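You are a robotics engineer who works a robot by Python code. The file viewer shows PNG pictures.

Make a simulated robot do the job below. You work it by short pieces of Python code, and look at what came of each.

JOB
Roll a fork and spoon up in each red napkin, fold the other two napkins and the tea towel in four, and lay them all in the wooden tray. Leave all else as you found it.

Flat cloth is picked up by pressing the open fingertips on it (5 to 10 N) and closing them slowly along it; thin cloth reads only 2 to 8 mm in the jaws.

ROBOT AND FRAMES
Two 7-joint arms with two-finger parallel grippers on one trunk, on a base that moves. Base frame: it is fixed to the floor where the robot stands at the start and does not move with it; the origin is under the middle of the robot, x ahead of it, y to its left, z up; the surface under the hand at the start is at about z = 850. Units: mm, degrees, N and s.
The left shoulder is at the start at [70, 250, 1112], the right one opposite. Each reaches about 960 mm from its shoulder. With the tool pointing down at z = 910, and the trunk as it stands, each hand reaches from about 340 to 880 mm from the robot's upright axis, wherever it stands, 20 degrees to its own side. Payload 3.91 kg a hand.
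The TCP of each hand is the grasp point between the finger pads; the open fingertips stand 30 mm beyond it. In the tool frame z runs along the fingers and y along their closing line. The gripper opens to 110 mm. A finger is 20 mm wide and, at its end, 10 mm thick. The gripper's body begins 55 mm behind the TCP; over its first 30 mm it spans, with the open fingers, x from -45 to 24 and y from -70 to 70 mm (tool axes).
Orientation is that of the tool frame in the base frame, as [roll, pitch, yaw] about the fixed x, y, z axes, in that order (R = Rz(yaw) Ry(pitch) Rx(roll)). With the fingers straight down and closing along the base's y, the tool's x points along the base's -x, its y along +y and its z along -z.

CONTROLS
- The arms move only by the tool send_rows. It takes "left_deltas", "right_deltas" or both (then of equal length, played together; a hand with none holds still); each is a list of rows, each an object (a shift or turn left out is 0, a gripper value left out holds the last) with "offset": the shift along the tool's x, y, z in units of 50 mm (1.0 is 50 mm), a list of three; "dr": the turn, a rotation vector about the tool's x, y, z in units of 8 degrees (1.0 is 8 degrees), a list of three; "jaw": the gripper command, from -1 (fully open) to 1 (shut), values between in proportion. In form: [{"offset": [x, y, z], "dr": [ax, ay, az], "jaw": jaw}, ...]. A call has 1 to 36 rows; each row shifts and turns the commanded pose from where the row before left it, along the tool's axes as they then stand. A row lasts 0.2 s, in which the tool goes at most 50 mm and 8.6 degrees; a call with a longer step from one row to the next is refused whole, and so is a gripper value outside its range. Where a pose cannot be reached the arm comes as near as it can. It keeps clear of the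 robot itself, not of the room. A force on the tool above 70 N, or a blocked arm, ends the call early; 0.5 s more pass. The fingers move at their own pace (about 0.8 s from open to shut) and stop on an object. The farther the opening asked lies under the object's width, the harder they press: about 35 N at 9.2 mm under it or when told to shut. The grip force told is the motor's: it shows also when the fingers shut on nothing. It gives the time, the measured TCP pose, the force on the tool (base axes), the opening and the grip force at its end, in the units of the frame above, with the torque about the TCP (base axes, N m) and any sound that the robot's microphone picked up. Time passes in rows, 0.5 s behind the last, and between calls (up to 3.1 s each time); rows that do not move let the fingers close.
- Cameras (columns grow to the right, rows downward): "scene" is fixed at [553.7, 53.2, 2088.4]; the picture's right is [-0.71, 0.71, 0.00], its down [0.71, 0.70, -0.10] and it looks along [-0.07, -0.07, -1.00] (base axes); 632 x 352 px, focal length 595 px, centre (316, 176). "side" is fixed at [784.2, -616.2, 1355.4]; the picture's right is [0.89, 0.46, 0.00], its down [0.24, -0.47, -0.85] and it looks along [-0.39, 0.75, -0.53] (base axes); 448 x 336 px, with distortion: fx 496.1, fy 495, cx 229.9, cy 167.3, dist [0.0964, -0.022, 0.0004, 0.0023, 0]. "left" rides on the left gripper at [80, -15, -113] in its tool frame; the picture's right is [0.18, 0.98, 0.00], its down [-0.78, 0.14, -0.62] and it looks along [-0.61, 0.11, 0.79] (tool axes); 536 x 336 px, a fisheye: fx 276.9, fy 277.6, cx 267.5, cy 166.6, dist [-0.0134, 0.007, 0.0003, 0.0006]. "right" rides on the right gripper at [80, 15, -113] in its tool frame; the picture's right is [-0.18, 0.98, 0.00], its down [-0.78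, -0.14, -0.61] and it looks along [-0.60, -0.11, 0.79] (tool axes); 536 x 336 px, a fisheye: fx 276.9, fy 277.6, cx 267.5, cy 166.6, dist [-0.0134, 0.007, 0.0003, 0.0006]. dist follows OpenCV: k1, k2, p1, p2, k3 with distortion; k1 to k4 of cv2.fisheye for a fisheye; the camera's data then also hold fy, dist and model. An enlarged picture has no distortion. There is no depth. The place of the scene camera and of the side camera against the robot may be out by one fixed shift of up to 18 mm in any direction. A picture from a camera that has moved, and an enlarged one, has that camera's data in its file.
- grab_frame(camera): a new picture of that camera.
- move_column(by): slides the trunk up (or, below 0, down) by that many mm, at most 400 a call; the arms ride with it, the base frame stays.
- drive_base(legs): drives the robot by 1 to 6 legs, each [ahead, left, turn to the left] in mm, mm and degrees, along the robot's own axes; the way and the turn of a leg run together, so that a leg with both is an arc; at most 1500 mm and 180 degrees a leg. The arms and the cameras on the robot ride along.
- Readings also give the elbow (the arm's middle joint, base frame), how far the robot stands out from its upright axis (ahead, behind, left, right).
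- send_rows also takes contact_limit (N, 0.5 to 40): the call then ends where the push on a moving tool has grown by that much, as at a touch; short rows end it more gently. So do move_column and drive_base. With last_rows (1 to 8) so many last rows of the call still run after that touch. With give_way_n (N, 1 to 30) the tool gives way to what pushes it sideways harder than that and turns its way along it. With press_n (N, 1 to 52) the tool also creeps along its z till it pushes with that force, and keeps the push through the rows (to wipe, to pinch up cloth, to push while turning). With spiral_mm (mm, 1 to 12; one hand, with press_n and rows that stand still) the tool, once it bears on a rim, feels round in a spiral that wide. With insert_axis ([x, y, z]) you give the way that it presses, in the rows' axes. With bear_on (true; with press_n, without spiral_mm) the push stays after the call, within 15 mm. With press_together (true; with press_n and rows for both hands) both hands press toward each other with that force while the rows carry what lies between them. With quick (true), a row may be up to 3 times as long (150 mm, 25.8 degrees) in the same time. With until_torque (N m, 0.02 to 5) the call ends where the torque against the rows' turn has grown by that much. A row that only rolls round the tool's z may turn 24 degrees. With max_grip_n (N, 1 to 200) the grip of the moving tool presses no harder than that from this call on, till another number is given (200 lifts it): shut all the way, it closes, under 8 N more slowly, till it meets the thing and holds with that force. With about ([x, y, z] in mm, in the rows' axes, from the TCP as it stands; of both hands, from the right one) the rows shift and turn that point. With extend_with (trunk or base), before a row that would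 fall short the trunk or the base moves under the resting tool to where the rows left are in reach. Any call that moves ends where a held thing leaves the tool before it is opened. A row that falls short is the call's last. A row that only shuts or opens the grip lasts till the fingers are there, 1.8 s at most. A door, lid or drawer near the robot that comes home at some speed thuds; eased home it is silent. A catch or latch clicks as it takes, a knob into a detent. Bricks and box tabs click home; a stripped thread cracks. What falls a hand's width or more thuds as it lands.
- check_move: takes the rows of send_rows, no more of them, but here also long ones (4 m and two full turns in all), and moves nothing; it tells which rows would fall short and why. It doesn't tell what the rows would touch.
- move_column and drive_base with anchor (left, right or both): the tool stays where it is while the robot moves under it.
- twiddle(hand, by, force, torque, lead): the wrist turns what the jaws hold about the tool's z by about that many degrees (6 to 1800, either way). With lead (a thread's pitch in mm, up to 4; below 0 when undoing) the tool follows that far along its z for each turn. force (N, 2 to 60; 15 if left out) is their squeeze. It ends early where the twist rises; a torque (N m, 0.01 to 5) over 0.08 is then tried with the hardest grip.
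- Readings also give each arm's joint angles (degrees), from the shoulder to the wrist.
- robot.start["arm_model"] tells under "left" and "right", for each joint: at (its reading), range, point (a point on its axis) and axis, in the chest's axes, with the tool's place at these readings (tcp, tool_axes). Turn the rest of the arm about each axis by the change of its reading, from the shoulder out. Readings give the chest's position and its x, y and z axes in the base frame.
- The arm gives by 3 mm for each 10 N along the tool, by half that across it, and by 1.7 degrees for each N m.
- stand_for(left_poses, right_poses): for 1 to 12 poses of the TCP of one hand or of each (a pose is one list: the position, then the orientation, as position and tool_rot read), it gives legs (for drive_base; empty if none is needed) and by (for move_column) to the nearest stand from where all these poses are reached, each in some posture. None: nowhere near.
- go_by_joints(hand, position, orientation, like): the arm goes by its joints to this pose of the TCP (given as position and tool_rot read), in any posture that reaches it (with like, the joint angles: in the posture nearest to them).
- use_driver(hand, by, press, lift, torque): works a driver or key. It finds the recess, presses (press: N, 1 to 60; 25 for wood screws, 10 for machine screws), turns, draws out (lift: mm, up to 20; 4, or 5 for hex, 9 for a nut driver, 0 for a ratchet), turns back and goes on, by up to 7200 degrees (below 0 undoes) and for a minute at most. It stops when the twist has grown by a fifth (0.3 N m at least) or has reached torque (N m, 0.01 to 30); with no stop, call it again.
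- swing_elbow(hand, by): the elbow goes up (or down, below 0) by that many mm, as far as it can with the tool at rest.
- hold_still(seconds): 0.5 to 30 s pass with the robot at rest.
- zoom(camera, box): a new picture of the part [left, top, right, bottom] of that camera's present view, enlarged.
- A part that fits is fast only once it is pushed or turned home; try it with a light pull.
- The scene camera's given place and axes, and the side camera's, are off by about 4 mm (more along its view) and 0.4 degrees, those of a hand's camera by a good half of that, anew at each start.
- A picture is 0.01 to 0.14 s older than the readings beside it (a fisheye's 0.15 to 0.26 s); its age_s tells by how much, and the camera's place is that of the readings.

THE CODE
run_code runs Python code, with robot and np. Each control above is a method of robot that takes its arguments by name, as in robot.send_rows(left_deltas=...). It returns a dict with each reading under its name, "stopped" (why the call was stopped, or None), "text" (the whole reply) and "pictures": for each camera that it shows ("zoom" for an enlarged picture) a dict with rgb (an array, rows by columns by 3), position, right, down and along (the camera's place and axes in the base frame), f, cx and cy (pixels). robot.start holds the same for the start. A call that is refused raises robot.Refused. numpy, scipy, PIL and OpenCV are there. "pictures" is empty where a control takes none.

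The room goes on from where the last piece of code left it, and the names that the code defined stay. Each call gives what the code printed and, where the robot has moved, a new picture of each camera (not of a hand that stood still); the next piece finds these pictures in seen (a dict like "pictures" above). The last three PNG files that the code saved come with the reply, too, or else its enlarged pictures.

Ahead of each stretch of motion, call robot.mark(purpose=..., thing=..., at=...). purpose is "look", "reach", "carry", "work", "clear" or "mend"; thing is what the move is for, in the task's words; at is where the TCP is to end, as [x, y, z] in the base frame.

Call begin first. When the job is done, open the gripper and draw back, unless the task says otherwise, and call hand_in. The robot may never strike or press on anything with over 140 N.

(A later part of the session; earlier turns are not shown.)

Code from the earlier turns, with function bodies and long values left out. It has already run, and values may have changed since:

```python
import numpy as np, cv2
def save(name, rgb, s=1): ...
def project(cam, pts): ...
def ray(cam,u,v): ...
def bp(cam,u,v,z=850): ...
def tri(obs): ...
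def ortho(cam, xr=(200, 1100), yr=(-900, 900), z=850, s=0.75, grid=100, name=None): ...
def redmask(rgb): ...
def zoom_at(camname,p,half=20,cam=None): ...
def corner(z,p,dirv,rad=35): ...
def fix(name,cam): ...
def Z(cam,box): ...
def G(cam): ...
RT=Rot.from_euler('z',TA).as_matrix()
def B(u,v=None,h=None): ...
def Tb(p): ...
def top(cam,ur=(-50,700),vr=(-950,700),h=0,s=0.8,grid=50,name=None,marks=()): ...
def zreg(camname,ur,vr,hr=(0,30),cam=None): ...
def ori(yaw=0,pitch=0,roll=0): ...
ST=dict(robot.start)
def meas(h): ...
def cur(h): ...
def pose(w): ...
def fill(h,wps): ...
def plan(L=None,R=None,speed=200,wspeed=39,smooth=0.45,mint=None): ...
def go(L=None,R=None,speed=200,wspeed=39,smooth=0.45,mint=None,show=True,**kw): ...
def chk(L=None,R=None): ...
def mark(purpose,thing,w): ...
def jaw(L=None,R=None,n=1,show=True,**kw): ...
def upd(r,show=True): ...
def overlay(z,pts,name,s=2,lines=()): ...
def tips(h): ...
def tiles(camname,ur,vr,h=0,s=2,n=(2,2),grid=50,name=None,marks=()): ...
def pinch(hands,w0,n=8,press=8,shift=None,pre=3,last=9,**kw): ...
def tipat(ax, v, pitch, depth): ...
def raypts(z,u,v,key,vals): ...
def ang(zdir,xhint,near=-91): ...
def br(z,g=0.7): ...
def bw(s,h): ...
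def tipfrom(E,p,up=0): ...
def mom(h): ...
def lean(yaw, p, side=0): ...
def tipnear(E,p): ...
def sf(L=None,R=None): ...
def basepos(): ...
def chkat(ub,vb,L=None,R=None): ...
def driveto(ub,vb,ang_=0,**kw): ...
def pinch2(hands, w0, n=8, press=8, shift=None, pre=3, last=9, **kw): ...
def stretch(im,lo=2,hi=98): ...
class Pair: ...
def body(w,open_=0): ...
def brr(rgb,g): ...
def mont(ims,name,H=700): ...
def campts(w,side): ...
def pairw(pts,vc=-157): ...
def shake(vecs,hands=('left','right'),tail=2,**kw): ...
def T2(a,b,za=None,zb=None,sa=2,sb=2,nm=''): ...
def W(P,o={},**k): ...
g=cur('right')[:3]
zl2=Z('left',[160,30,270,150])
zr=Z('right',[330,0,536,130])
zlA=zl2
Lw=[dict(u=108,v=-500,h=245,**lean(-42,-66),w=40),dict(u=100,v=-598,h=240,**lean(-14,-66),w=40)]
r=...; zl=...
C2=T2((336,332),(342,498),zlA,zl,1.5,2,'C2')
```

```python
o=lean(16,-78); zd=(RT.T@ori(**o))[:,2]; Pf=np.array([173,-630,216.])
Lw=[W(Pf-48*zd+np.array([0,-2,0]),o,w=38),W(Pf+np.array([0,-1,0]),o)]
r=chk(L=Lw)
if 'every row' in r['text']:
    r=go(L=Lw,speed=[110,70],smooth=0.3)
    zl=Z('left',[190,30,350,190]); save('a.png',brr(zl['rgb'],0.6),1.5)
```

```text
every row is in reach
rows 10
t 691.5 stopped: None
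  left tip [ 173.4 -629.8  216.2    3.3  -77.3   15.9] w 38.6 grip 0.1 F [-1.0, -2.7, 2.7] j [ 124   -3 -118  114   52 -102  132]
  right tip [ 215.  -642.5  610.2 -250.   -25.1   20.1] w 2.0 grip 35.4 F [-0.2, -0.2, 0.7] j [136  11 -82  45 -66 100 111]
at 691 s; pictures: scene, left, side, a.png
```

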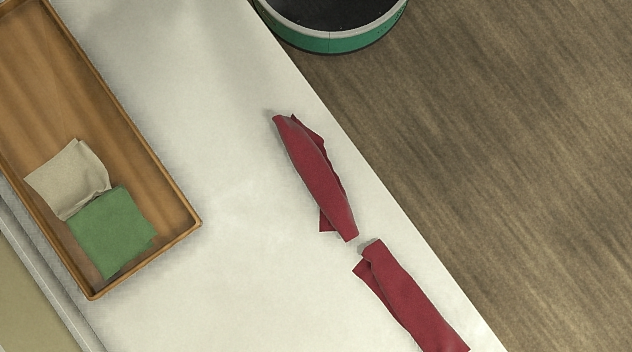

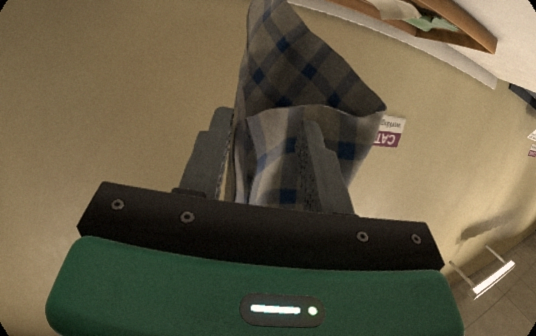

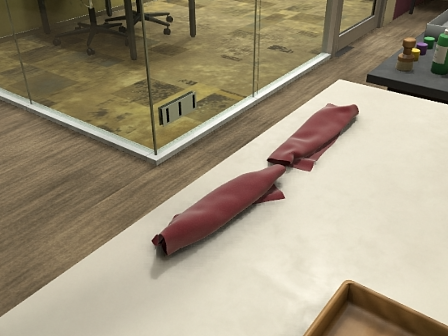

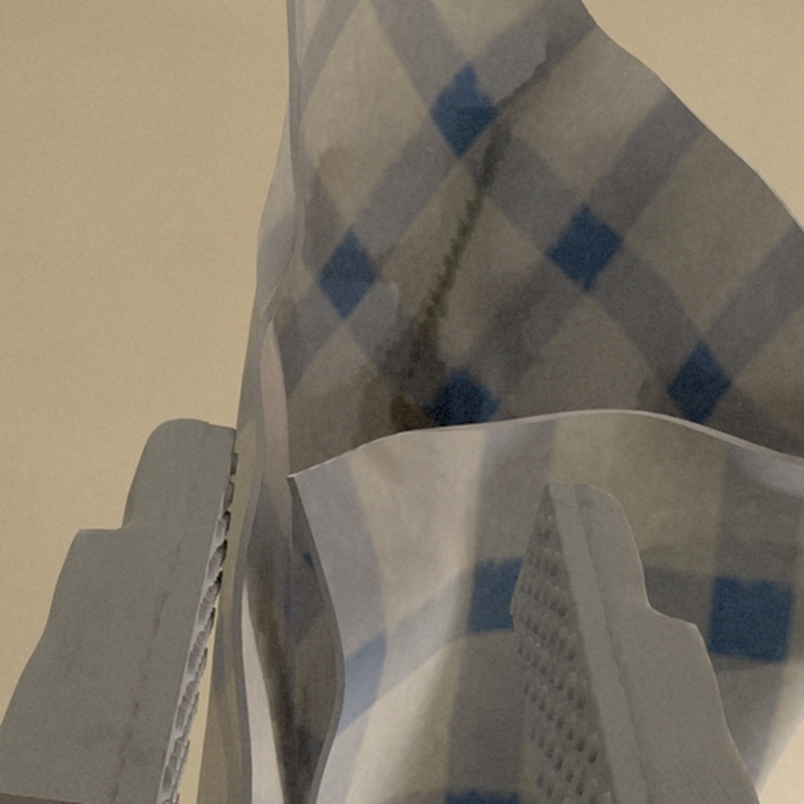

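```python
for nm,P in dict(C2=C2,sq1=(157.5,-633.2,234.5),s1=(175,-615.3,203.7)).items():
    p,R=meas('left'); print(nm,(project(zl,B(np.array(P)))*1.5).round(0),((RT.T@R).T@(np.array(P)-cur('left')[:3])).round(1))
def intool(h,z,x,y,zs):
    p,R=meas(h); d=R.T@ray(z,x,y); o=R.T@(np.asarray(z['position'])-p)-np.array([0,0,30])
    return np.array([o+d*(q-o[2])/d[2] for q in zs]).round(1).tolist()
print(intool('left',zl,290/1.5,476/1.5,[-25,-20,-15,-10,0]))
print(intool('left',zl,360/1.5,690/1.5,[-25,-20,-15,-10,0]))
```

```text
C2 [329. 486.] [ 13.1  -9.7 -20.1]
sq1 [383. 689.] [-14.5   1.3 -19.7]
s1 [507. 424.] [11.1 13.4  8.1]
[[16.2, -14.2, -25.0], [13.5, -14.2, -20.0], [10.8, -14.1, -15.0], [8.1, -14.1, -10.0], [2.7, -14.0, 0.0]]
[[-11.1, -2.1, -25.0], [-14.9, -1.6, -20.0], [-18.8, -1.0, -15.0], [-22.6, -0.5, -10.0], [-30.3, 0.6, 0.0]]
at 691 s; pictures: none, as the robot has not moved
```

```python
p,R=meas('left'); Rt=RT.T@R; c0=cur('left')[:3]
r=go(L=[W(c0+Rt@np.array([3,-3,1]),w=12)],speed=60,smooth=0.2,mint=0.5,show=False)
r=jaw(L=0,n=1,max_grip_n=28)
Lw=[dict(u=135,v=-565,h=275,**lean(-12,-66)),dict(u=150,v=-450,h=350,**lean(-62,-38)),dict(u=200,v=-325,h=400,yaw=-90,pitch=0,roll=-3)]
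Rw=[dict(u=215,v=-655,h=590),dict(u=210,v=-685,h=510,yaw=-260,pitch=-15,roll=35),dict(u=200,v=-705,h=400,yaw=-270,pitch=0,roll=50)]
if ST['left_gripper_width']>0.8:
    r=chk(L=Lw,R=Rw)
    if 'every row' in r['text']:
        mark('work','tea towel (spread it)',(200,-325,400,-90,0,-3))
        r=go(L=Lw,R=Rw,speed=150)
        zl=G('left'); zr=G('right'); save('a.png',brr(zl['rgb'],0.7),2); save('b.png',brr(zr['rgb'],0.7),2)
```

```text
t 694.0 stopped: None
  left tip [ 174.3 -633.   212.9    3.3  -77.3   15.8] w 2.7 grip 31.2 F [-1.1, -2.8, 2.9] j [ 124   -3 -118  113   51 -102  132]
  right tip [ 214.9 -642.6  610.2 -250.   -25.1   20.1] w 2.0 grip 34.5 F [-0.3, -0.2, 0.7] j [136  11 -82  45 -66 100 111]
every row is in reach
rows 22
t 699.8 stopped: None
  left tip [ 199.3 -325.2  399.5  -89.9   -0.2   -3.2] w 2.7 grip 31.1 F [-0.8, -0.3, 0.1] j [ 134   37 -108   72  123 -108  -53]
  right tip [ 200.  -703.9  400.1 -270.4   -0.1   49.9] w 2.1 grip 35.2 F [-1.0, -0.5, 2.6] j [110  40 -77  81 -45  79 141]
at 701 s; pictures: scene, right, left, side, a.png, b.png
```

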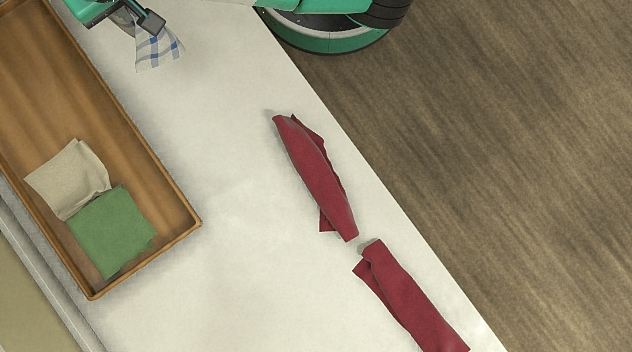

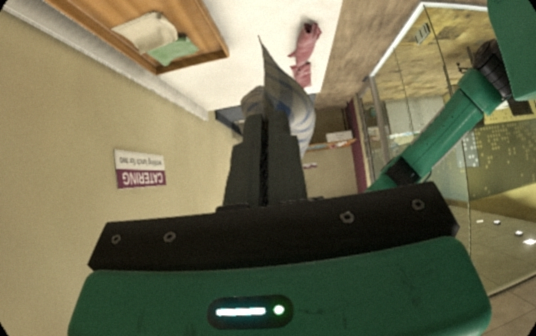

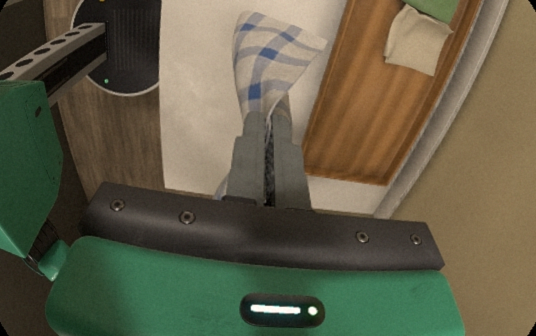

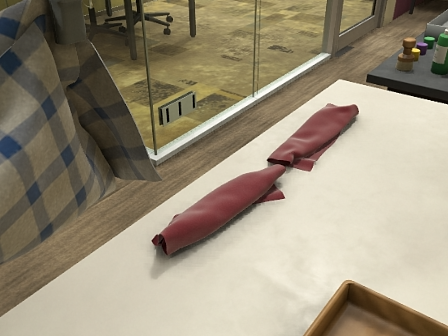

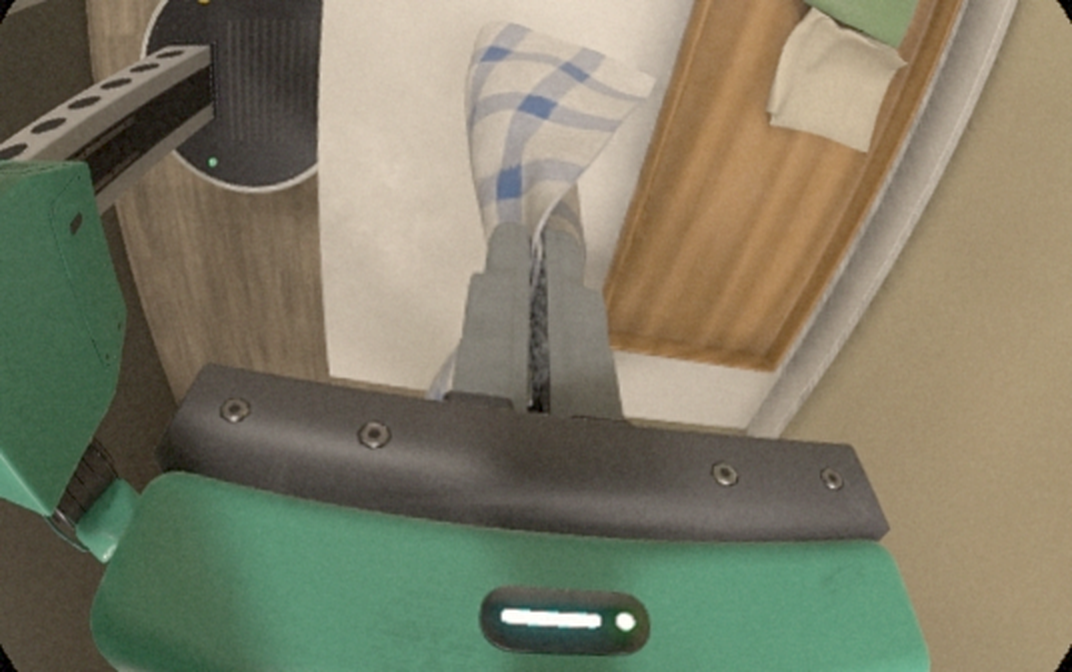

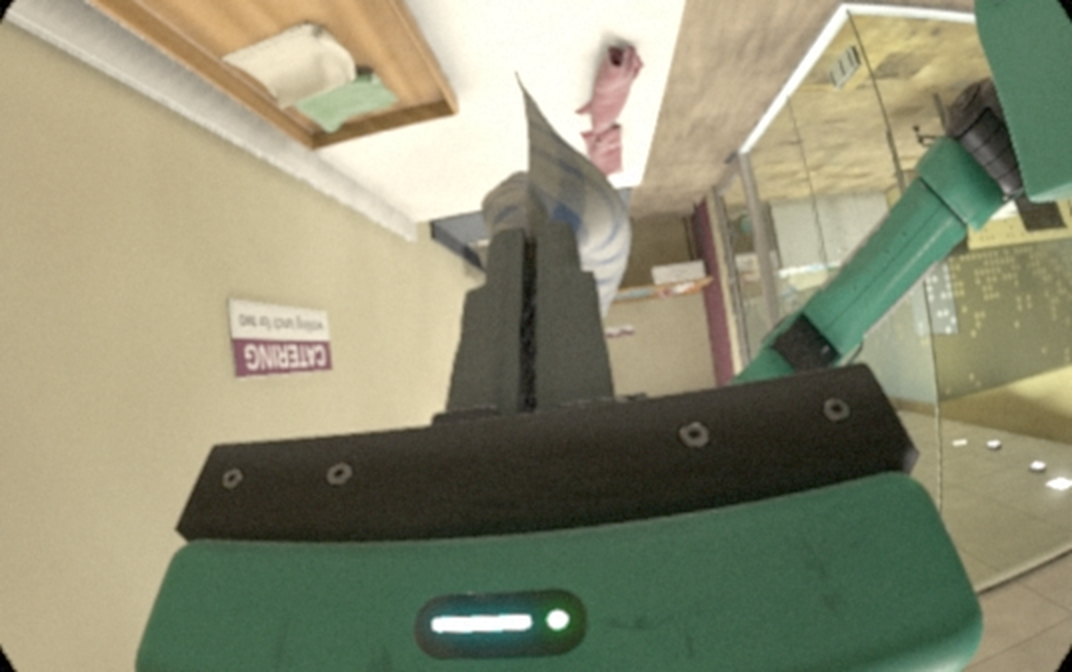

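```python
zl=Z('left',[200,0,350,150]); zr=Z('right',[210,20,350,170]); zs=Z('side',[0,0,224,280]); zc=Z('scene',[70,0,210,80])
mont([brr(zl['rgb'],0.8),brr(zr['rgb'],0.8)],'a.png',804); save('b.png',brr(zs['rgb'],0.6),2.5); save('c.png',zc['rgb'],1.5)
```

```text
[(804, 1.5), (804, 1.5)]
at 701 s; pictures: a.png, b.png, c.png
```

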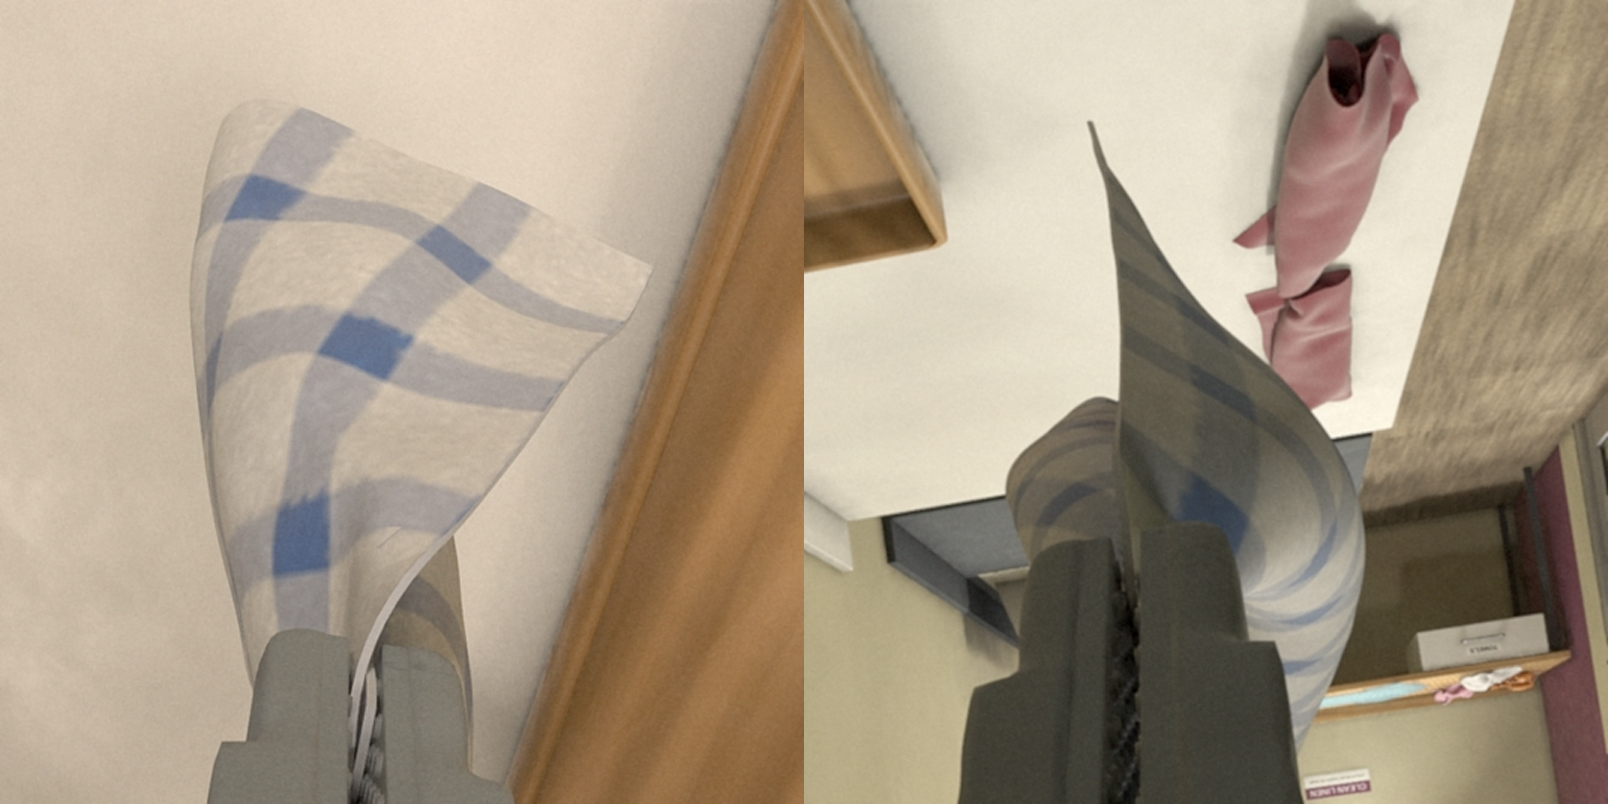

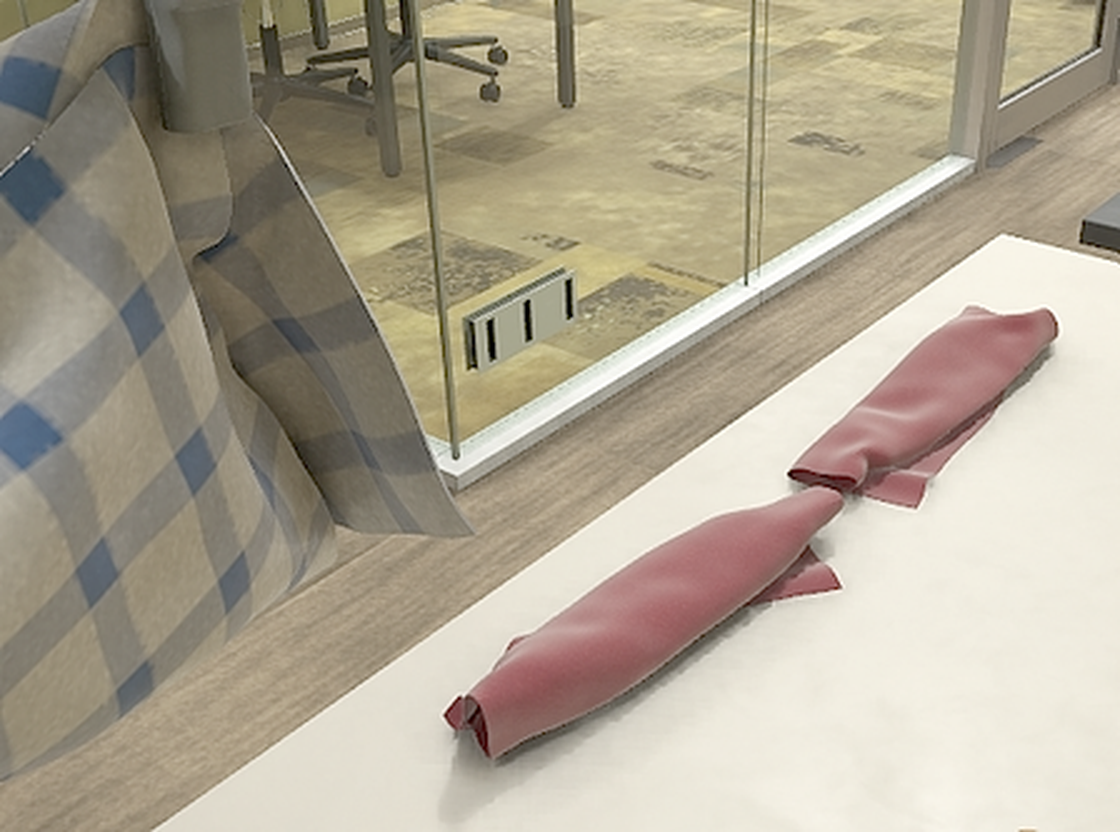

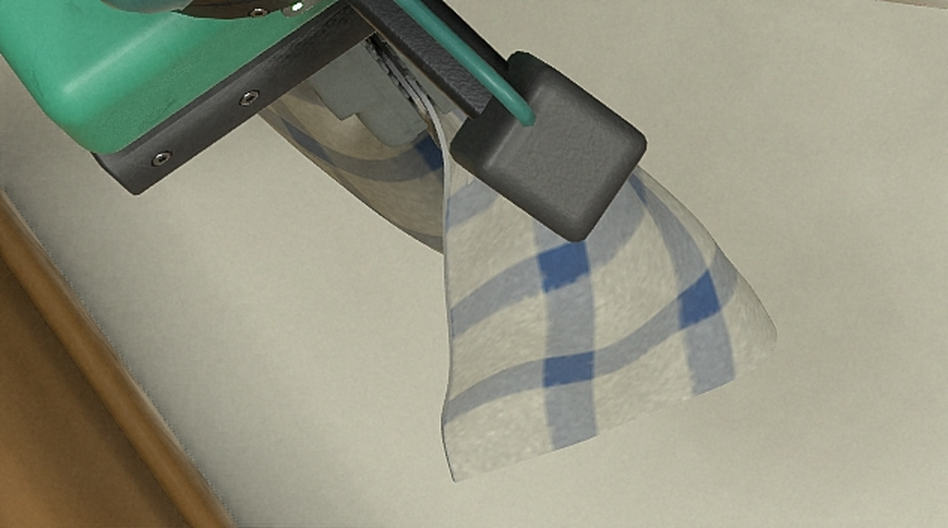

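```python
print(raypts(zr,(1090-804)/1.5,122/1.5,'v',[-560,-530,-500]).round(0),np.linalg.norm(raypts(zr,(1090-804)/1.5,122/1.5,'v',[-560,-530,-500])-cur('right')[:3],axis=1).round(0))
pts=[(280,240,0),(225,188,-5),(145,118,-12),(75,48,-15)]
Lw=[dict(u=u,v=-322,h=h,pitch=p) for u,h,p in pts]; Rw=[dict(u=u,v=-705,h=h,pitch=p,roll=ro) for (u,h,p),ro in zip(pts,(48,45,38,30))]
r=chk(L=Lw,R=Rw)
if 'every row' in r['text']:
    mark('mend','tea towel (lay the free corner on the table)',(75,-322,48,-90,-15,-3))
    r=go(L=Lw,R=Rw,speed=[170,130,130,110])
    zl=G('left'); zr=G('right'); save('a.png',brr(zl['rgb'],0.7),2); save('b.png',brr(zr['rgb'],0.7),2)
```

```text
[[ 207. -560.  257.]
 [ 210. -530.  240.]
 [ 212. -500.  223.]] [203. 236. 270.]
every row is in reach
rows 20
t 705.0 stopped: None
  left tip [  75.3 -320.9   48.   -90.1  -14.9   -2.9] w 2.7 grip 31.0 F [-0.8, 0.0, 0.6] j [ 119   64 -123  131   82  -68  -24]
  right tip [  74.8 -704.8   47.5 -270.1  -14.9   30.1] w 2.1 grip 35.1 F [-0.6, -0.3, 1.4] j [  95   54 -100  128  -97   50  162]
at 705 s; pictures: scene, right, left, side, a.png, b.png
```

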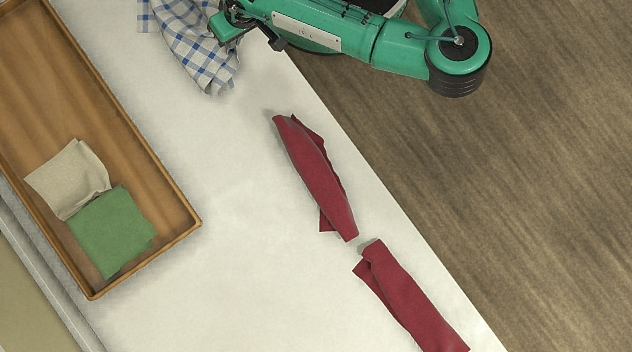

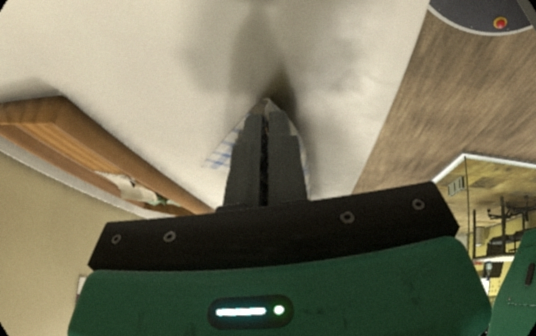

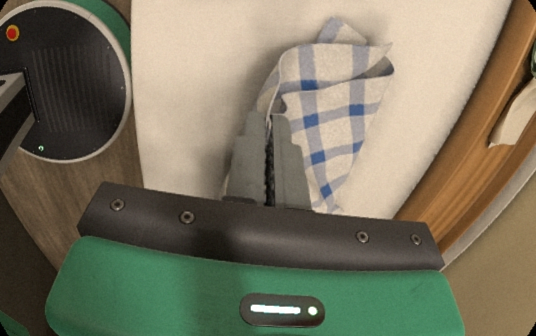

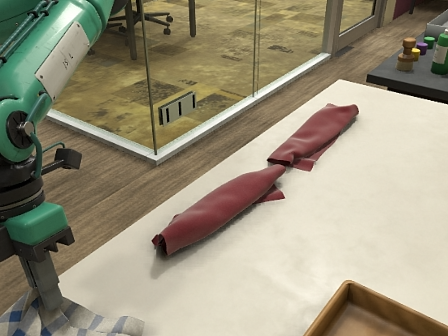

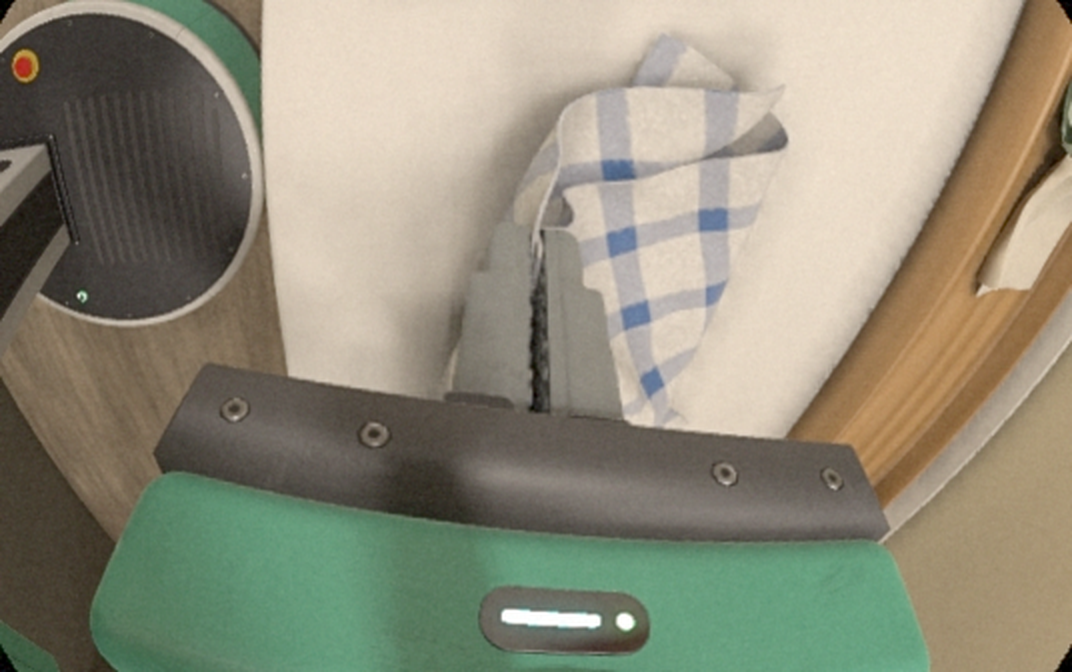

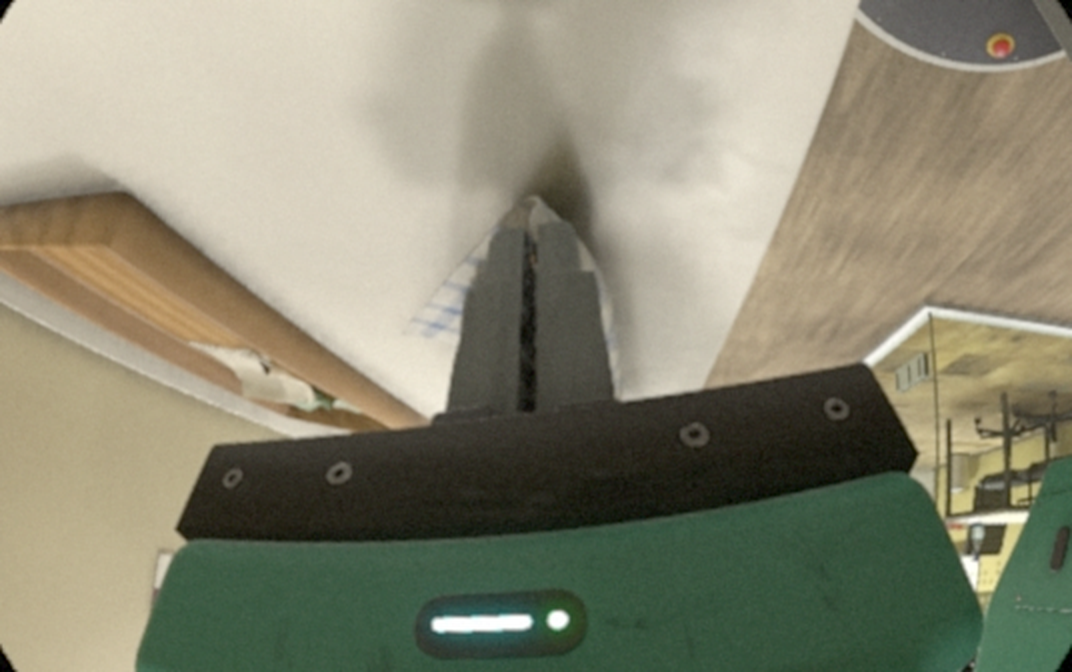

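```python
zc=Z('scene',[110,0,250,100]); zr=Z('right',[180,100,280,200])
top(zc,(40,330),(-640,-220),2,2.4,20,'a.png'); save('b.png',brr(zr['rgb'],1.0),1.5); save('c.png',zc['rgb'],2)
```

```text
at 705 s; pictures: a.png, b.png, c.png
```

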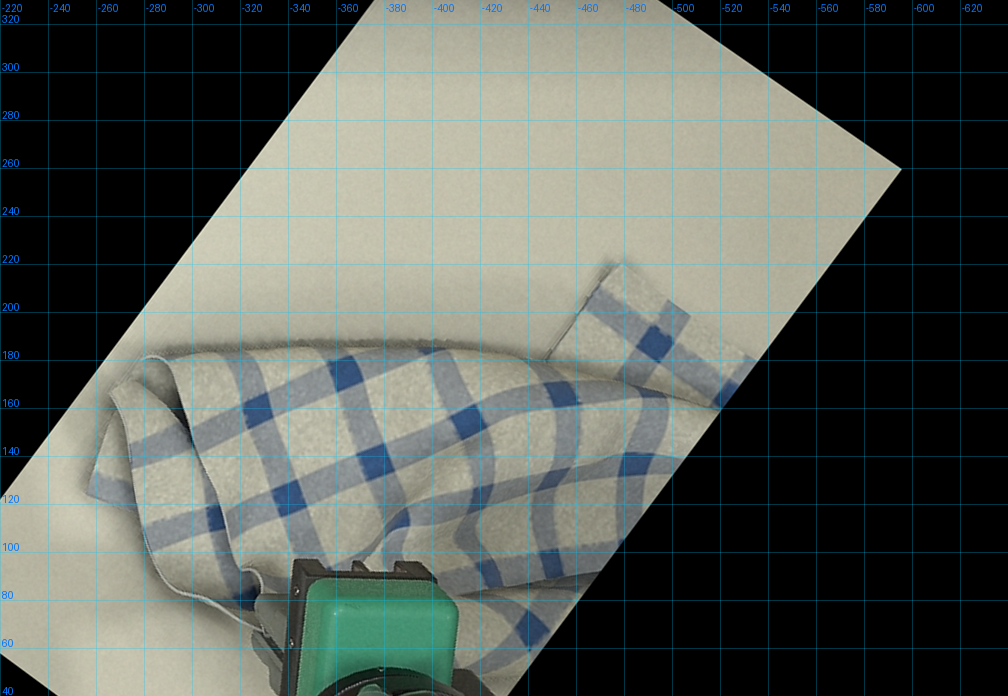

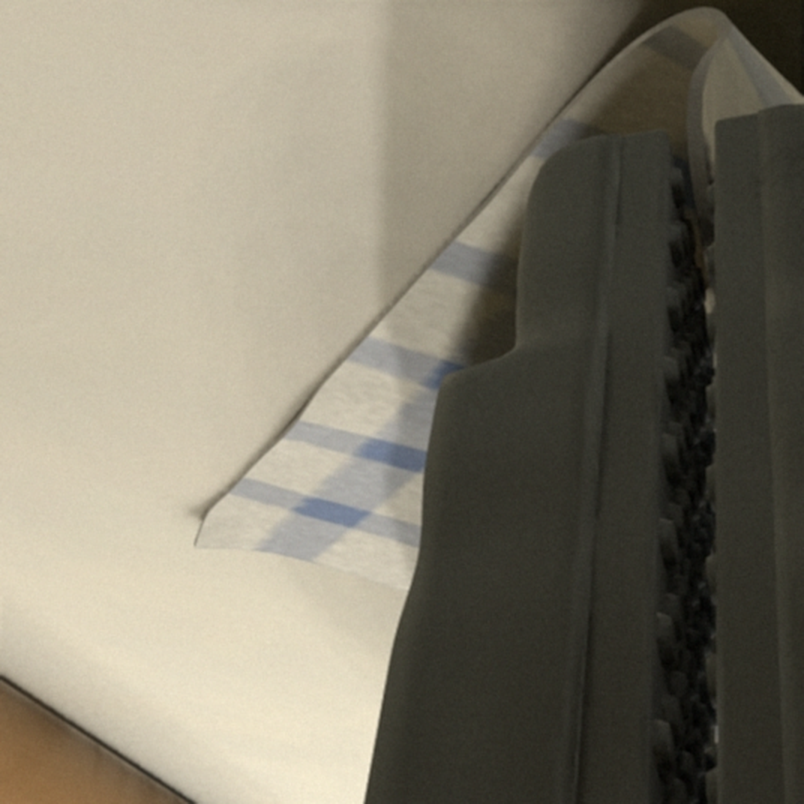

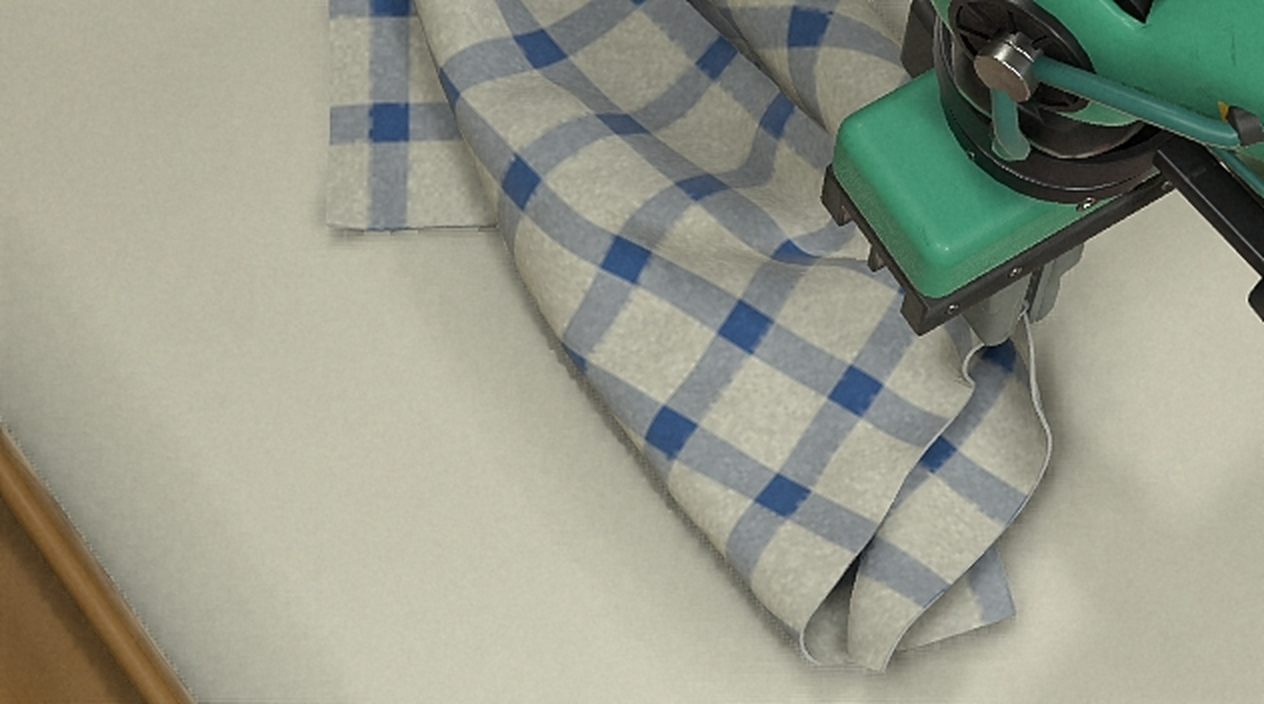

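```python
C3=np.array([222,-478.]); de=np.array([-0.6,-0.8]); dl=np.array([-0.8,0.6])
cen=C3+14*de+13*dl; print(cen)
mark('clear','tea towel (wrong grip)',(90,-322,100,-90,-10,0))
r=jaw(L=25,n=1,show=False)
Lw=[dict(u=85,v=-325,h=95,pitch=-10),dict(u=190,v=-450,h=95,yaw=-122,pitch=0,roll=0,w=35),dict(u=cen[0]+4,v=cen[1]-3,h=42,yaw=-127)]
mark('reach','tea towel (corner of the short edge)',(cen[0],cen[1],0,-127,0,0))
r=go(L=Lw,speed=[150,170,110])
zl=Z('left',[180,20,360,200]); save('a.png',brr(zl['rgb'],0.9),1.5); top(zl,(140,280),(-550,-410),1,5,10,'b.png',marks=[C3,cen]);
```

```text
[ 203.2 -481.4]
rows 12
t 708.8 stopped: None
  left tip [ 207.3 -486.    41.1 -127.2    0.3    0.2] w 33.7 grip 0.1 F [-0.8, -0.2, -0.3] j [ 108   27 -115   92  106  -74  -67]
  right tip [  75.2 -705.6   47.8 -270.1  -14.8   30.2] w 2.1 grip 35.1 F [-0.5, -0.2, 1.5] j [  95   54 -100  129  -98   50  162]
at 709 s; pictures: scene, left, side, a.png, b.png
```

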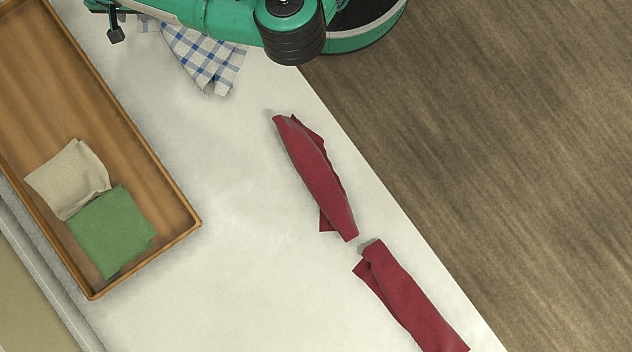

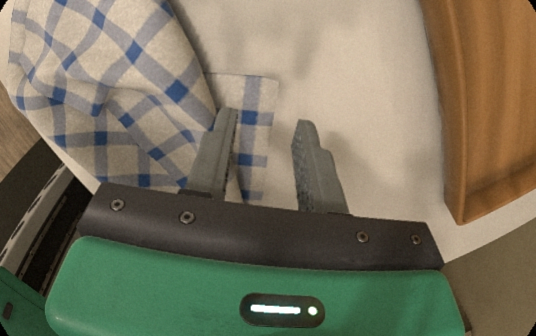

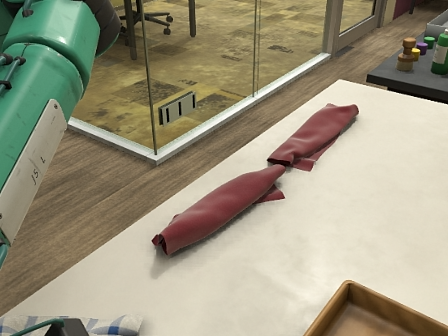

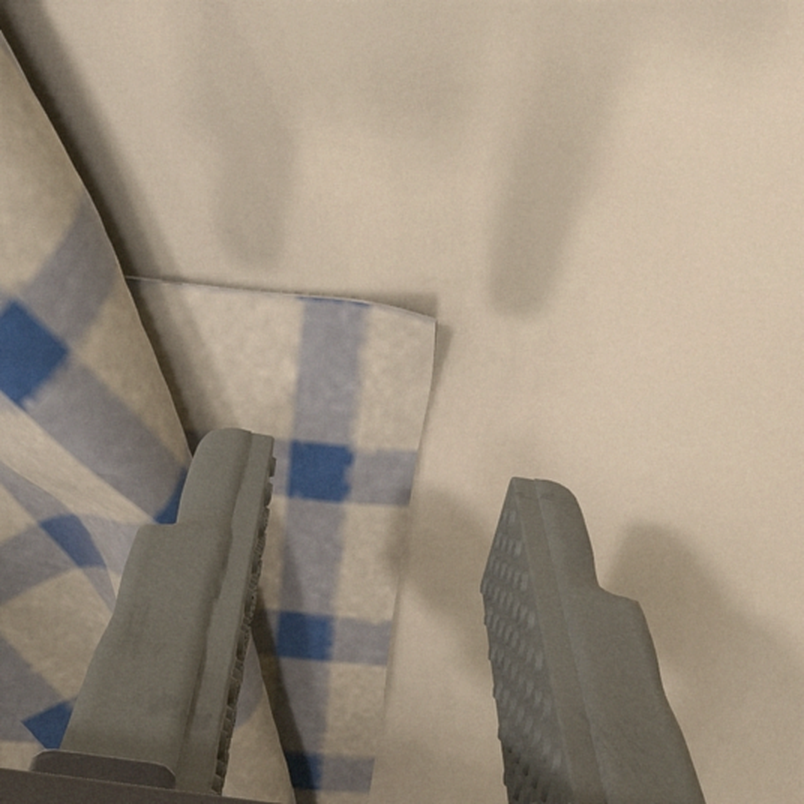

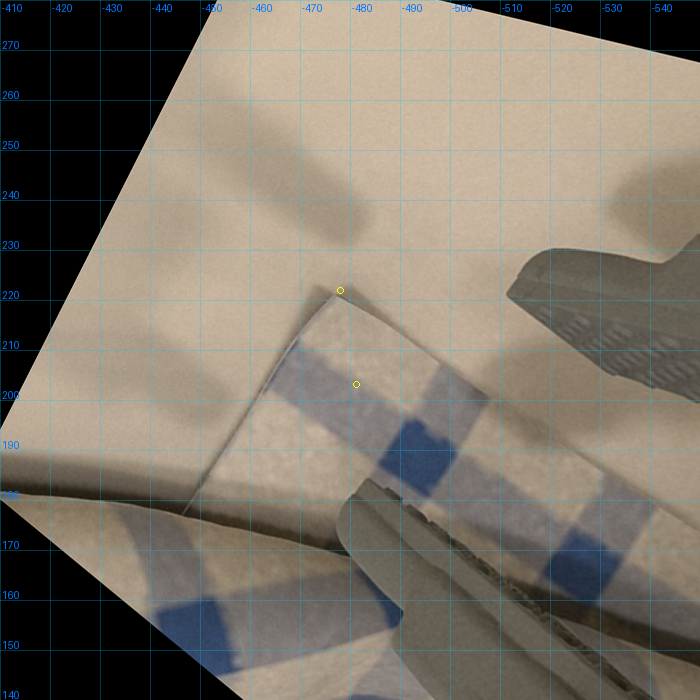

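```python
de=np.array([-0.57,-0.82]); dl=np.array([-0.82,0.57]); C3=np.array([222,-475.]); cen=C3+14*de+13*dl
r=go(L=[dict(u=cen[0],v=cen[1],h=3,yaw=-125)],speed=70,smooth=0.25,show=False)
r=pinch(['left'],35,n=5,press=8,shift={'left':tuple(-15*dl)},pre=3,last=10,max_grip_n=28)
zl=Z('left',[200,50,340,190]); save('a.png',brr(zl['rgb'],0.9),1.5)
```

```text
t 713.1 stopped: None
  left tip [ 216.3 -486.7   -0.5 -124.9    0.3    0.3] w 2.6 grip 34.9 F [-2.4, 0.3, 6.4] j [ 103   26 -115   90  102  -71  -65]
  right tip [  75.  -705.7   47.8 -270.1  -14.9   30.2] w 2.1 grip 34.8 F [-0.7, -0.4, 1.5] j [  95   54 -100  128  -97   50  162]
at 713 s; pictures: scene, left, side, a.png
```

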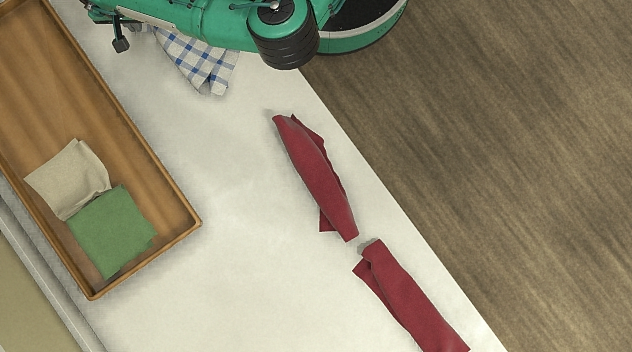

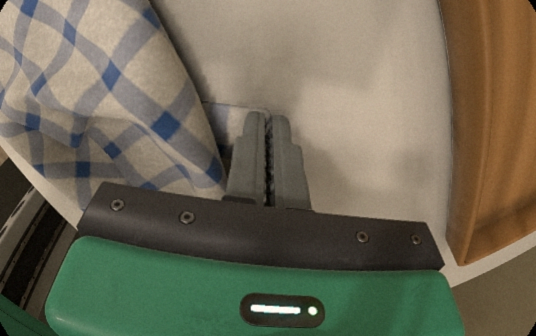

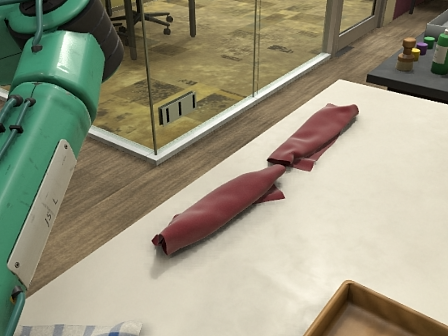

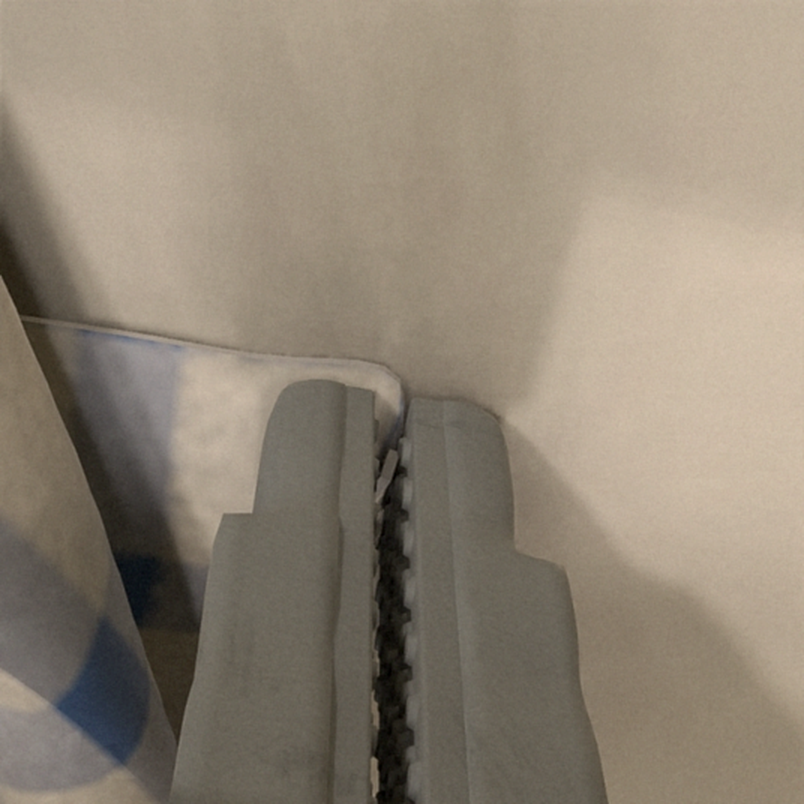

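```python
def row(c,psi,d):
    a=np.radians(psi); e=np.array([np.cos(a),np.sin(a),0])*d/2; c=np.array(c,float); return c+e,c-e
Lw=[];Rw=[]
for c,psi,d,yl,yr,pr,rr in [((150,-585,110),55,258,-128,-235,-8,18),((165,-490,290),30,262,-150,-190,0,3),((174,-340,470),0,268,-180,-180,0,0)]:
    a,b=row(c,psi,d); Lw.append(W(a,yaw=yl,pitch=0,roll=0)); Rw.append(W(b,yaw=yr,pitch=pr,roll=rr))
r=chk(L=Lw,R=Rw)
r2=chk(L=Lw+[dict(v=-640,h=230),dict(v=-410,h=20)],R=Rw+[dict(v=-640,h=230),dict(v=-410,h=20)])
```

```text
left hand would fall short: row 3 (row 3: the arm would meet the other arm; short by 32.0 mm and 5.0 degrees; the last pose is in reach with the trunk moved by 150.0 mm; with extend_with the robot looks for a place from which the rows are in reach)
right hand would fall short: row 3 (row 3: the arm would meet the robot's body; short by 63.0 mm and 3.0 degrees; the last pose is in reach with the trunk moved by 200.0 mm; with extend_with the robot looks for a place from which the rows are in reach)
left hand would fall short: row 3, 4 (row 3: the arm would meet the other arm; short by 32.0 mm and 5.0 degrees; another posture of the arm reaches the last pose; with extend_with the robot looks for a place from which the rows are in reach)
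right hand would fall short: row 3 (row 3: the arm would meet the robot's body; short by 63.0 mm and 3.0 degrees; another posture of the arm reaches the last pose; with extend_with the robot looks for a place from which the rows are in reach)
at 713 s; pictures: scene, side
```

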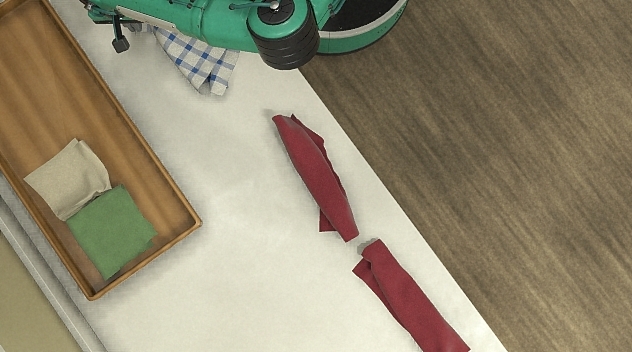

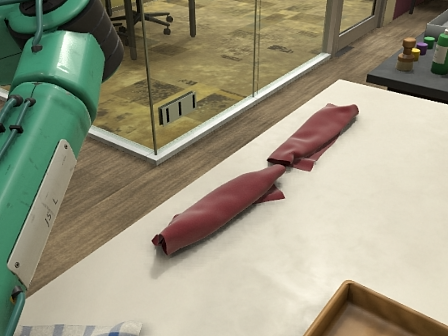

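```python
print(ST['trunk travel left (down, up)'],ST['chest position'])
for vv,rl,rr in [(-380,-25,25),(-420,-25,25),(-380,-35,35)]:
    Lw=[];Rw=[]
    for c,psi,d,yl,yr,pr,r1,r2 in [((150,-585,110),55,258,-128,-235,-8,0,18),((165,-500,290),30,262,-150,-190,0,rl/2,18),((174,vv,465),0,268,-180,-180,0,rl,rr)]:
        a,b=row(c,psi,d); Lw.append(W(a,yaw=yl,pitch=0,roll=r1)); Rw.append(W(b,yaw=yr,pitch=pr,roll=r2))
    print(vv,rl,rr); r=chk(L=Lw+[dict(v=-640,h=230),dict(v=-410,h=20,roll=-25)],R=Rw+[dict(v=-640,h=230,roll=0),dict(v=-410,h=20,roll=-25)])
```

```text
[-545.0, 395.0] [-119.5, -532.9, 1109.8]
-380 -25 25
every row is in reach
-420 -25 25
every row is in reach
-380 -35 35
every row is in reach
at 713 s; pictures: scene, side
```

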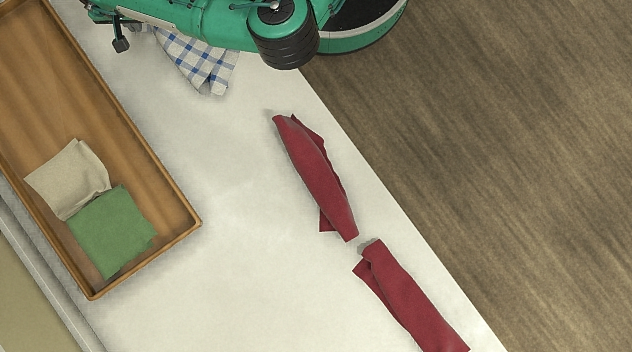

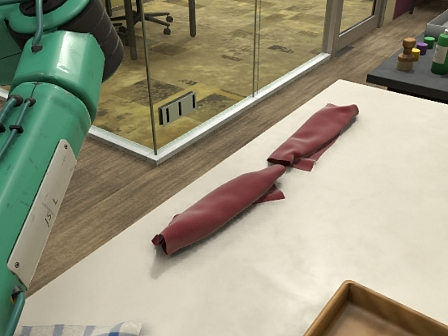

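```python
for vv,rl,rr in [(-370,-10,18),(-380,-18,22),(-380,-25,25)]:
    Lw=[];Rw=[]
    for c,psi,d,yl,yr,pr,r1,r2 in [((150,-585,110),55,258,-128,-235,-8,0,18),((165,-500,290),30,262,-150,-190,0,rl/2,18),((174,vv,465),0,268,-180,-180,0,rl,rr)]:
        a,b=row(c,psi,d); Lw.append(W(a,yaw=yl,pitch=0,roll=r1)); Rw.append(W(b,yaw=yr,pitch=pr,roll=r2))
    r=chk(L=Lw,R=Rw)
    if 'every row' in r['text']: break
print(vv,rl,rr)
mark('work','tea towel (spread it)',(308,vv,465,-180,0,rl))
r=go(L=Lw,R=Rw,speed=160)
zl=G('left'); zr=G('right'); save('a.png',brr(zl['rgb'],0.8),2); save('b.png',brr(zr['rgb'],0.8),2)
```

```text
left hand would fall short: row 3 (row 3: joint 6 at its end (1 is at the shoulder); short by 8.0 mm and 1.0 degrees; another posture of the arm reaches the last pose; with extend_with the robot looks for a place from which the rows are in reach)
every row is in reach
-380 -18 22
rows 22
t 718.8 stopped: None
  left tip [ 308.5 -377.3  462.4 -180.     0.   -18.4] w 2.3 grip 34.8 F [-1.5, 0.6, 0.5] j [ 126   12 -112   19  135 -115 -164]
  right tip [  41.3 -378.2  463.9 -180.4    0.1   21.8] w 2.0 grip 34.5 F [-0.8, -0.4, 1.0] j [127  -7 -73  62 -56  94  82]
at 720 s; pictures: scene, right, left, side, a.png, b.png
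```

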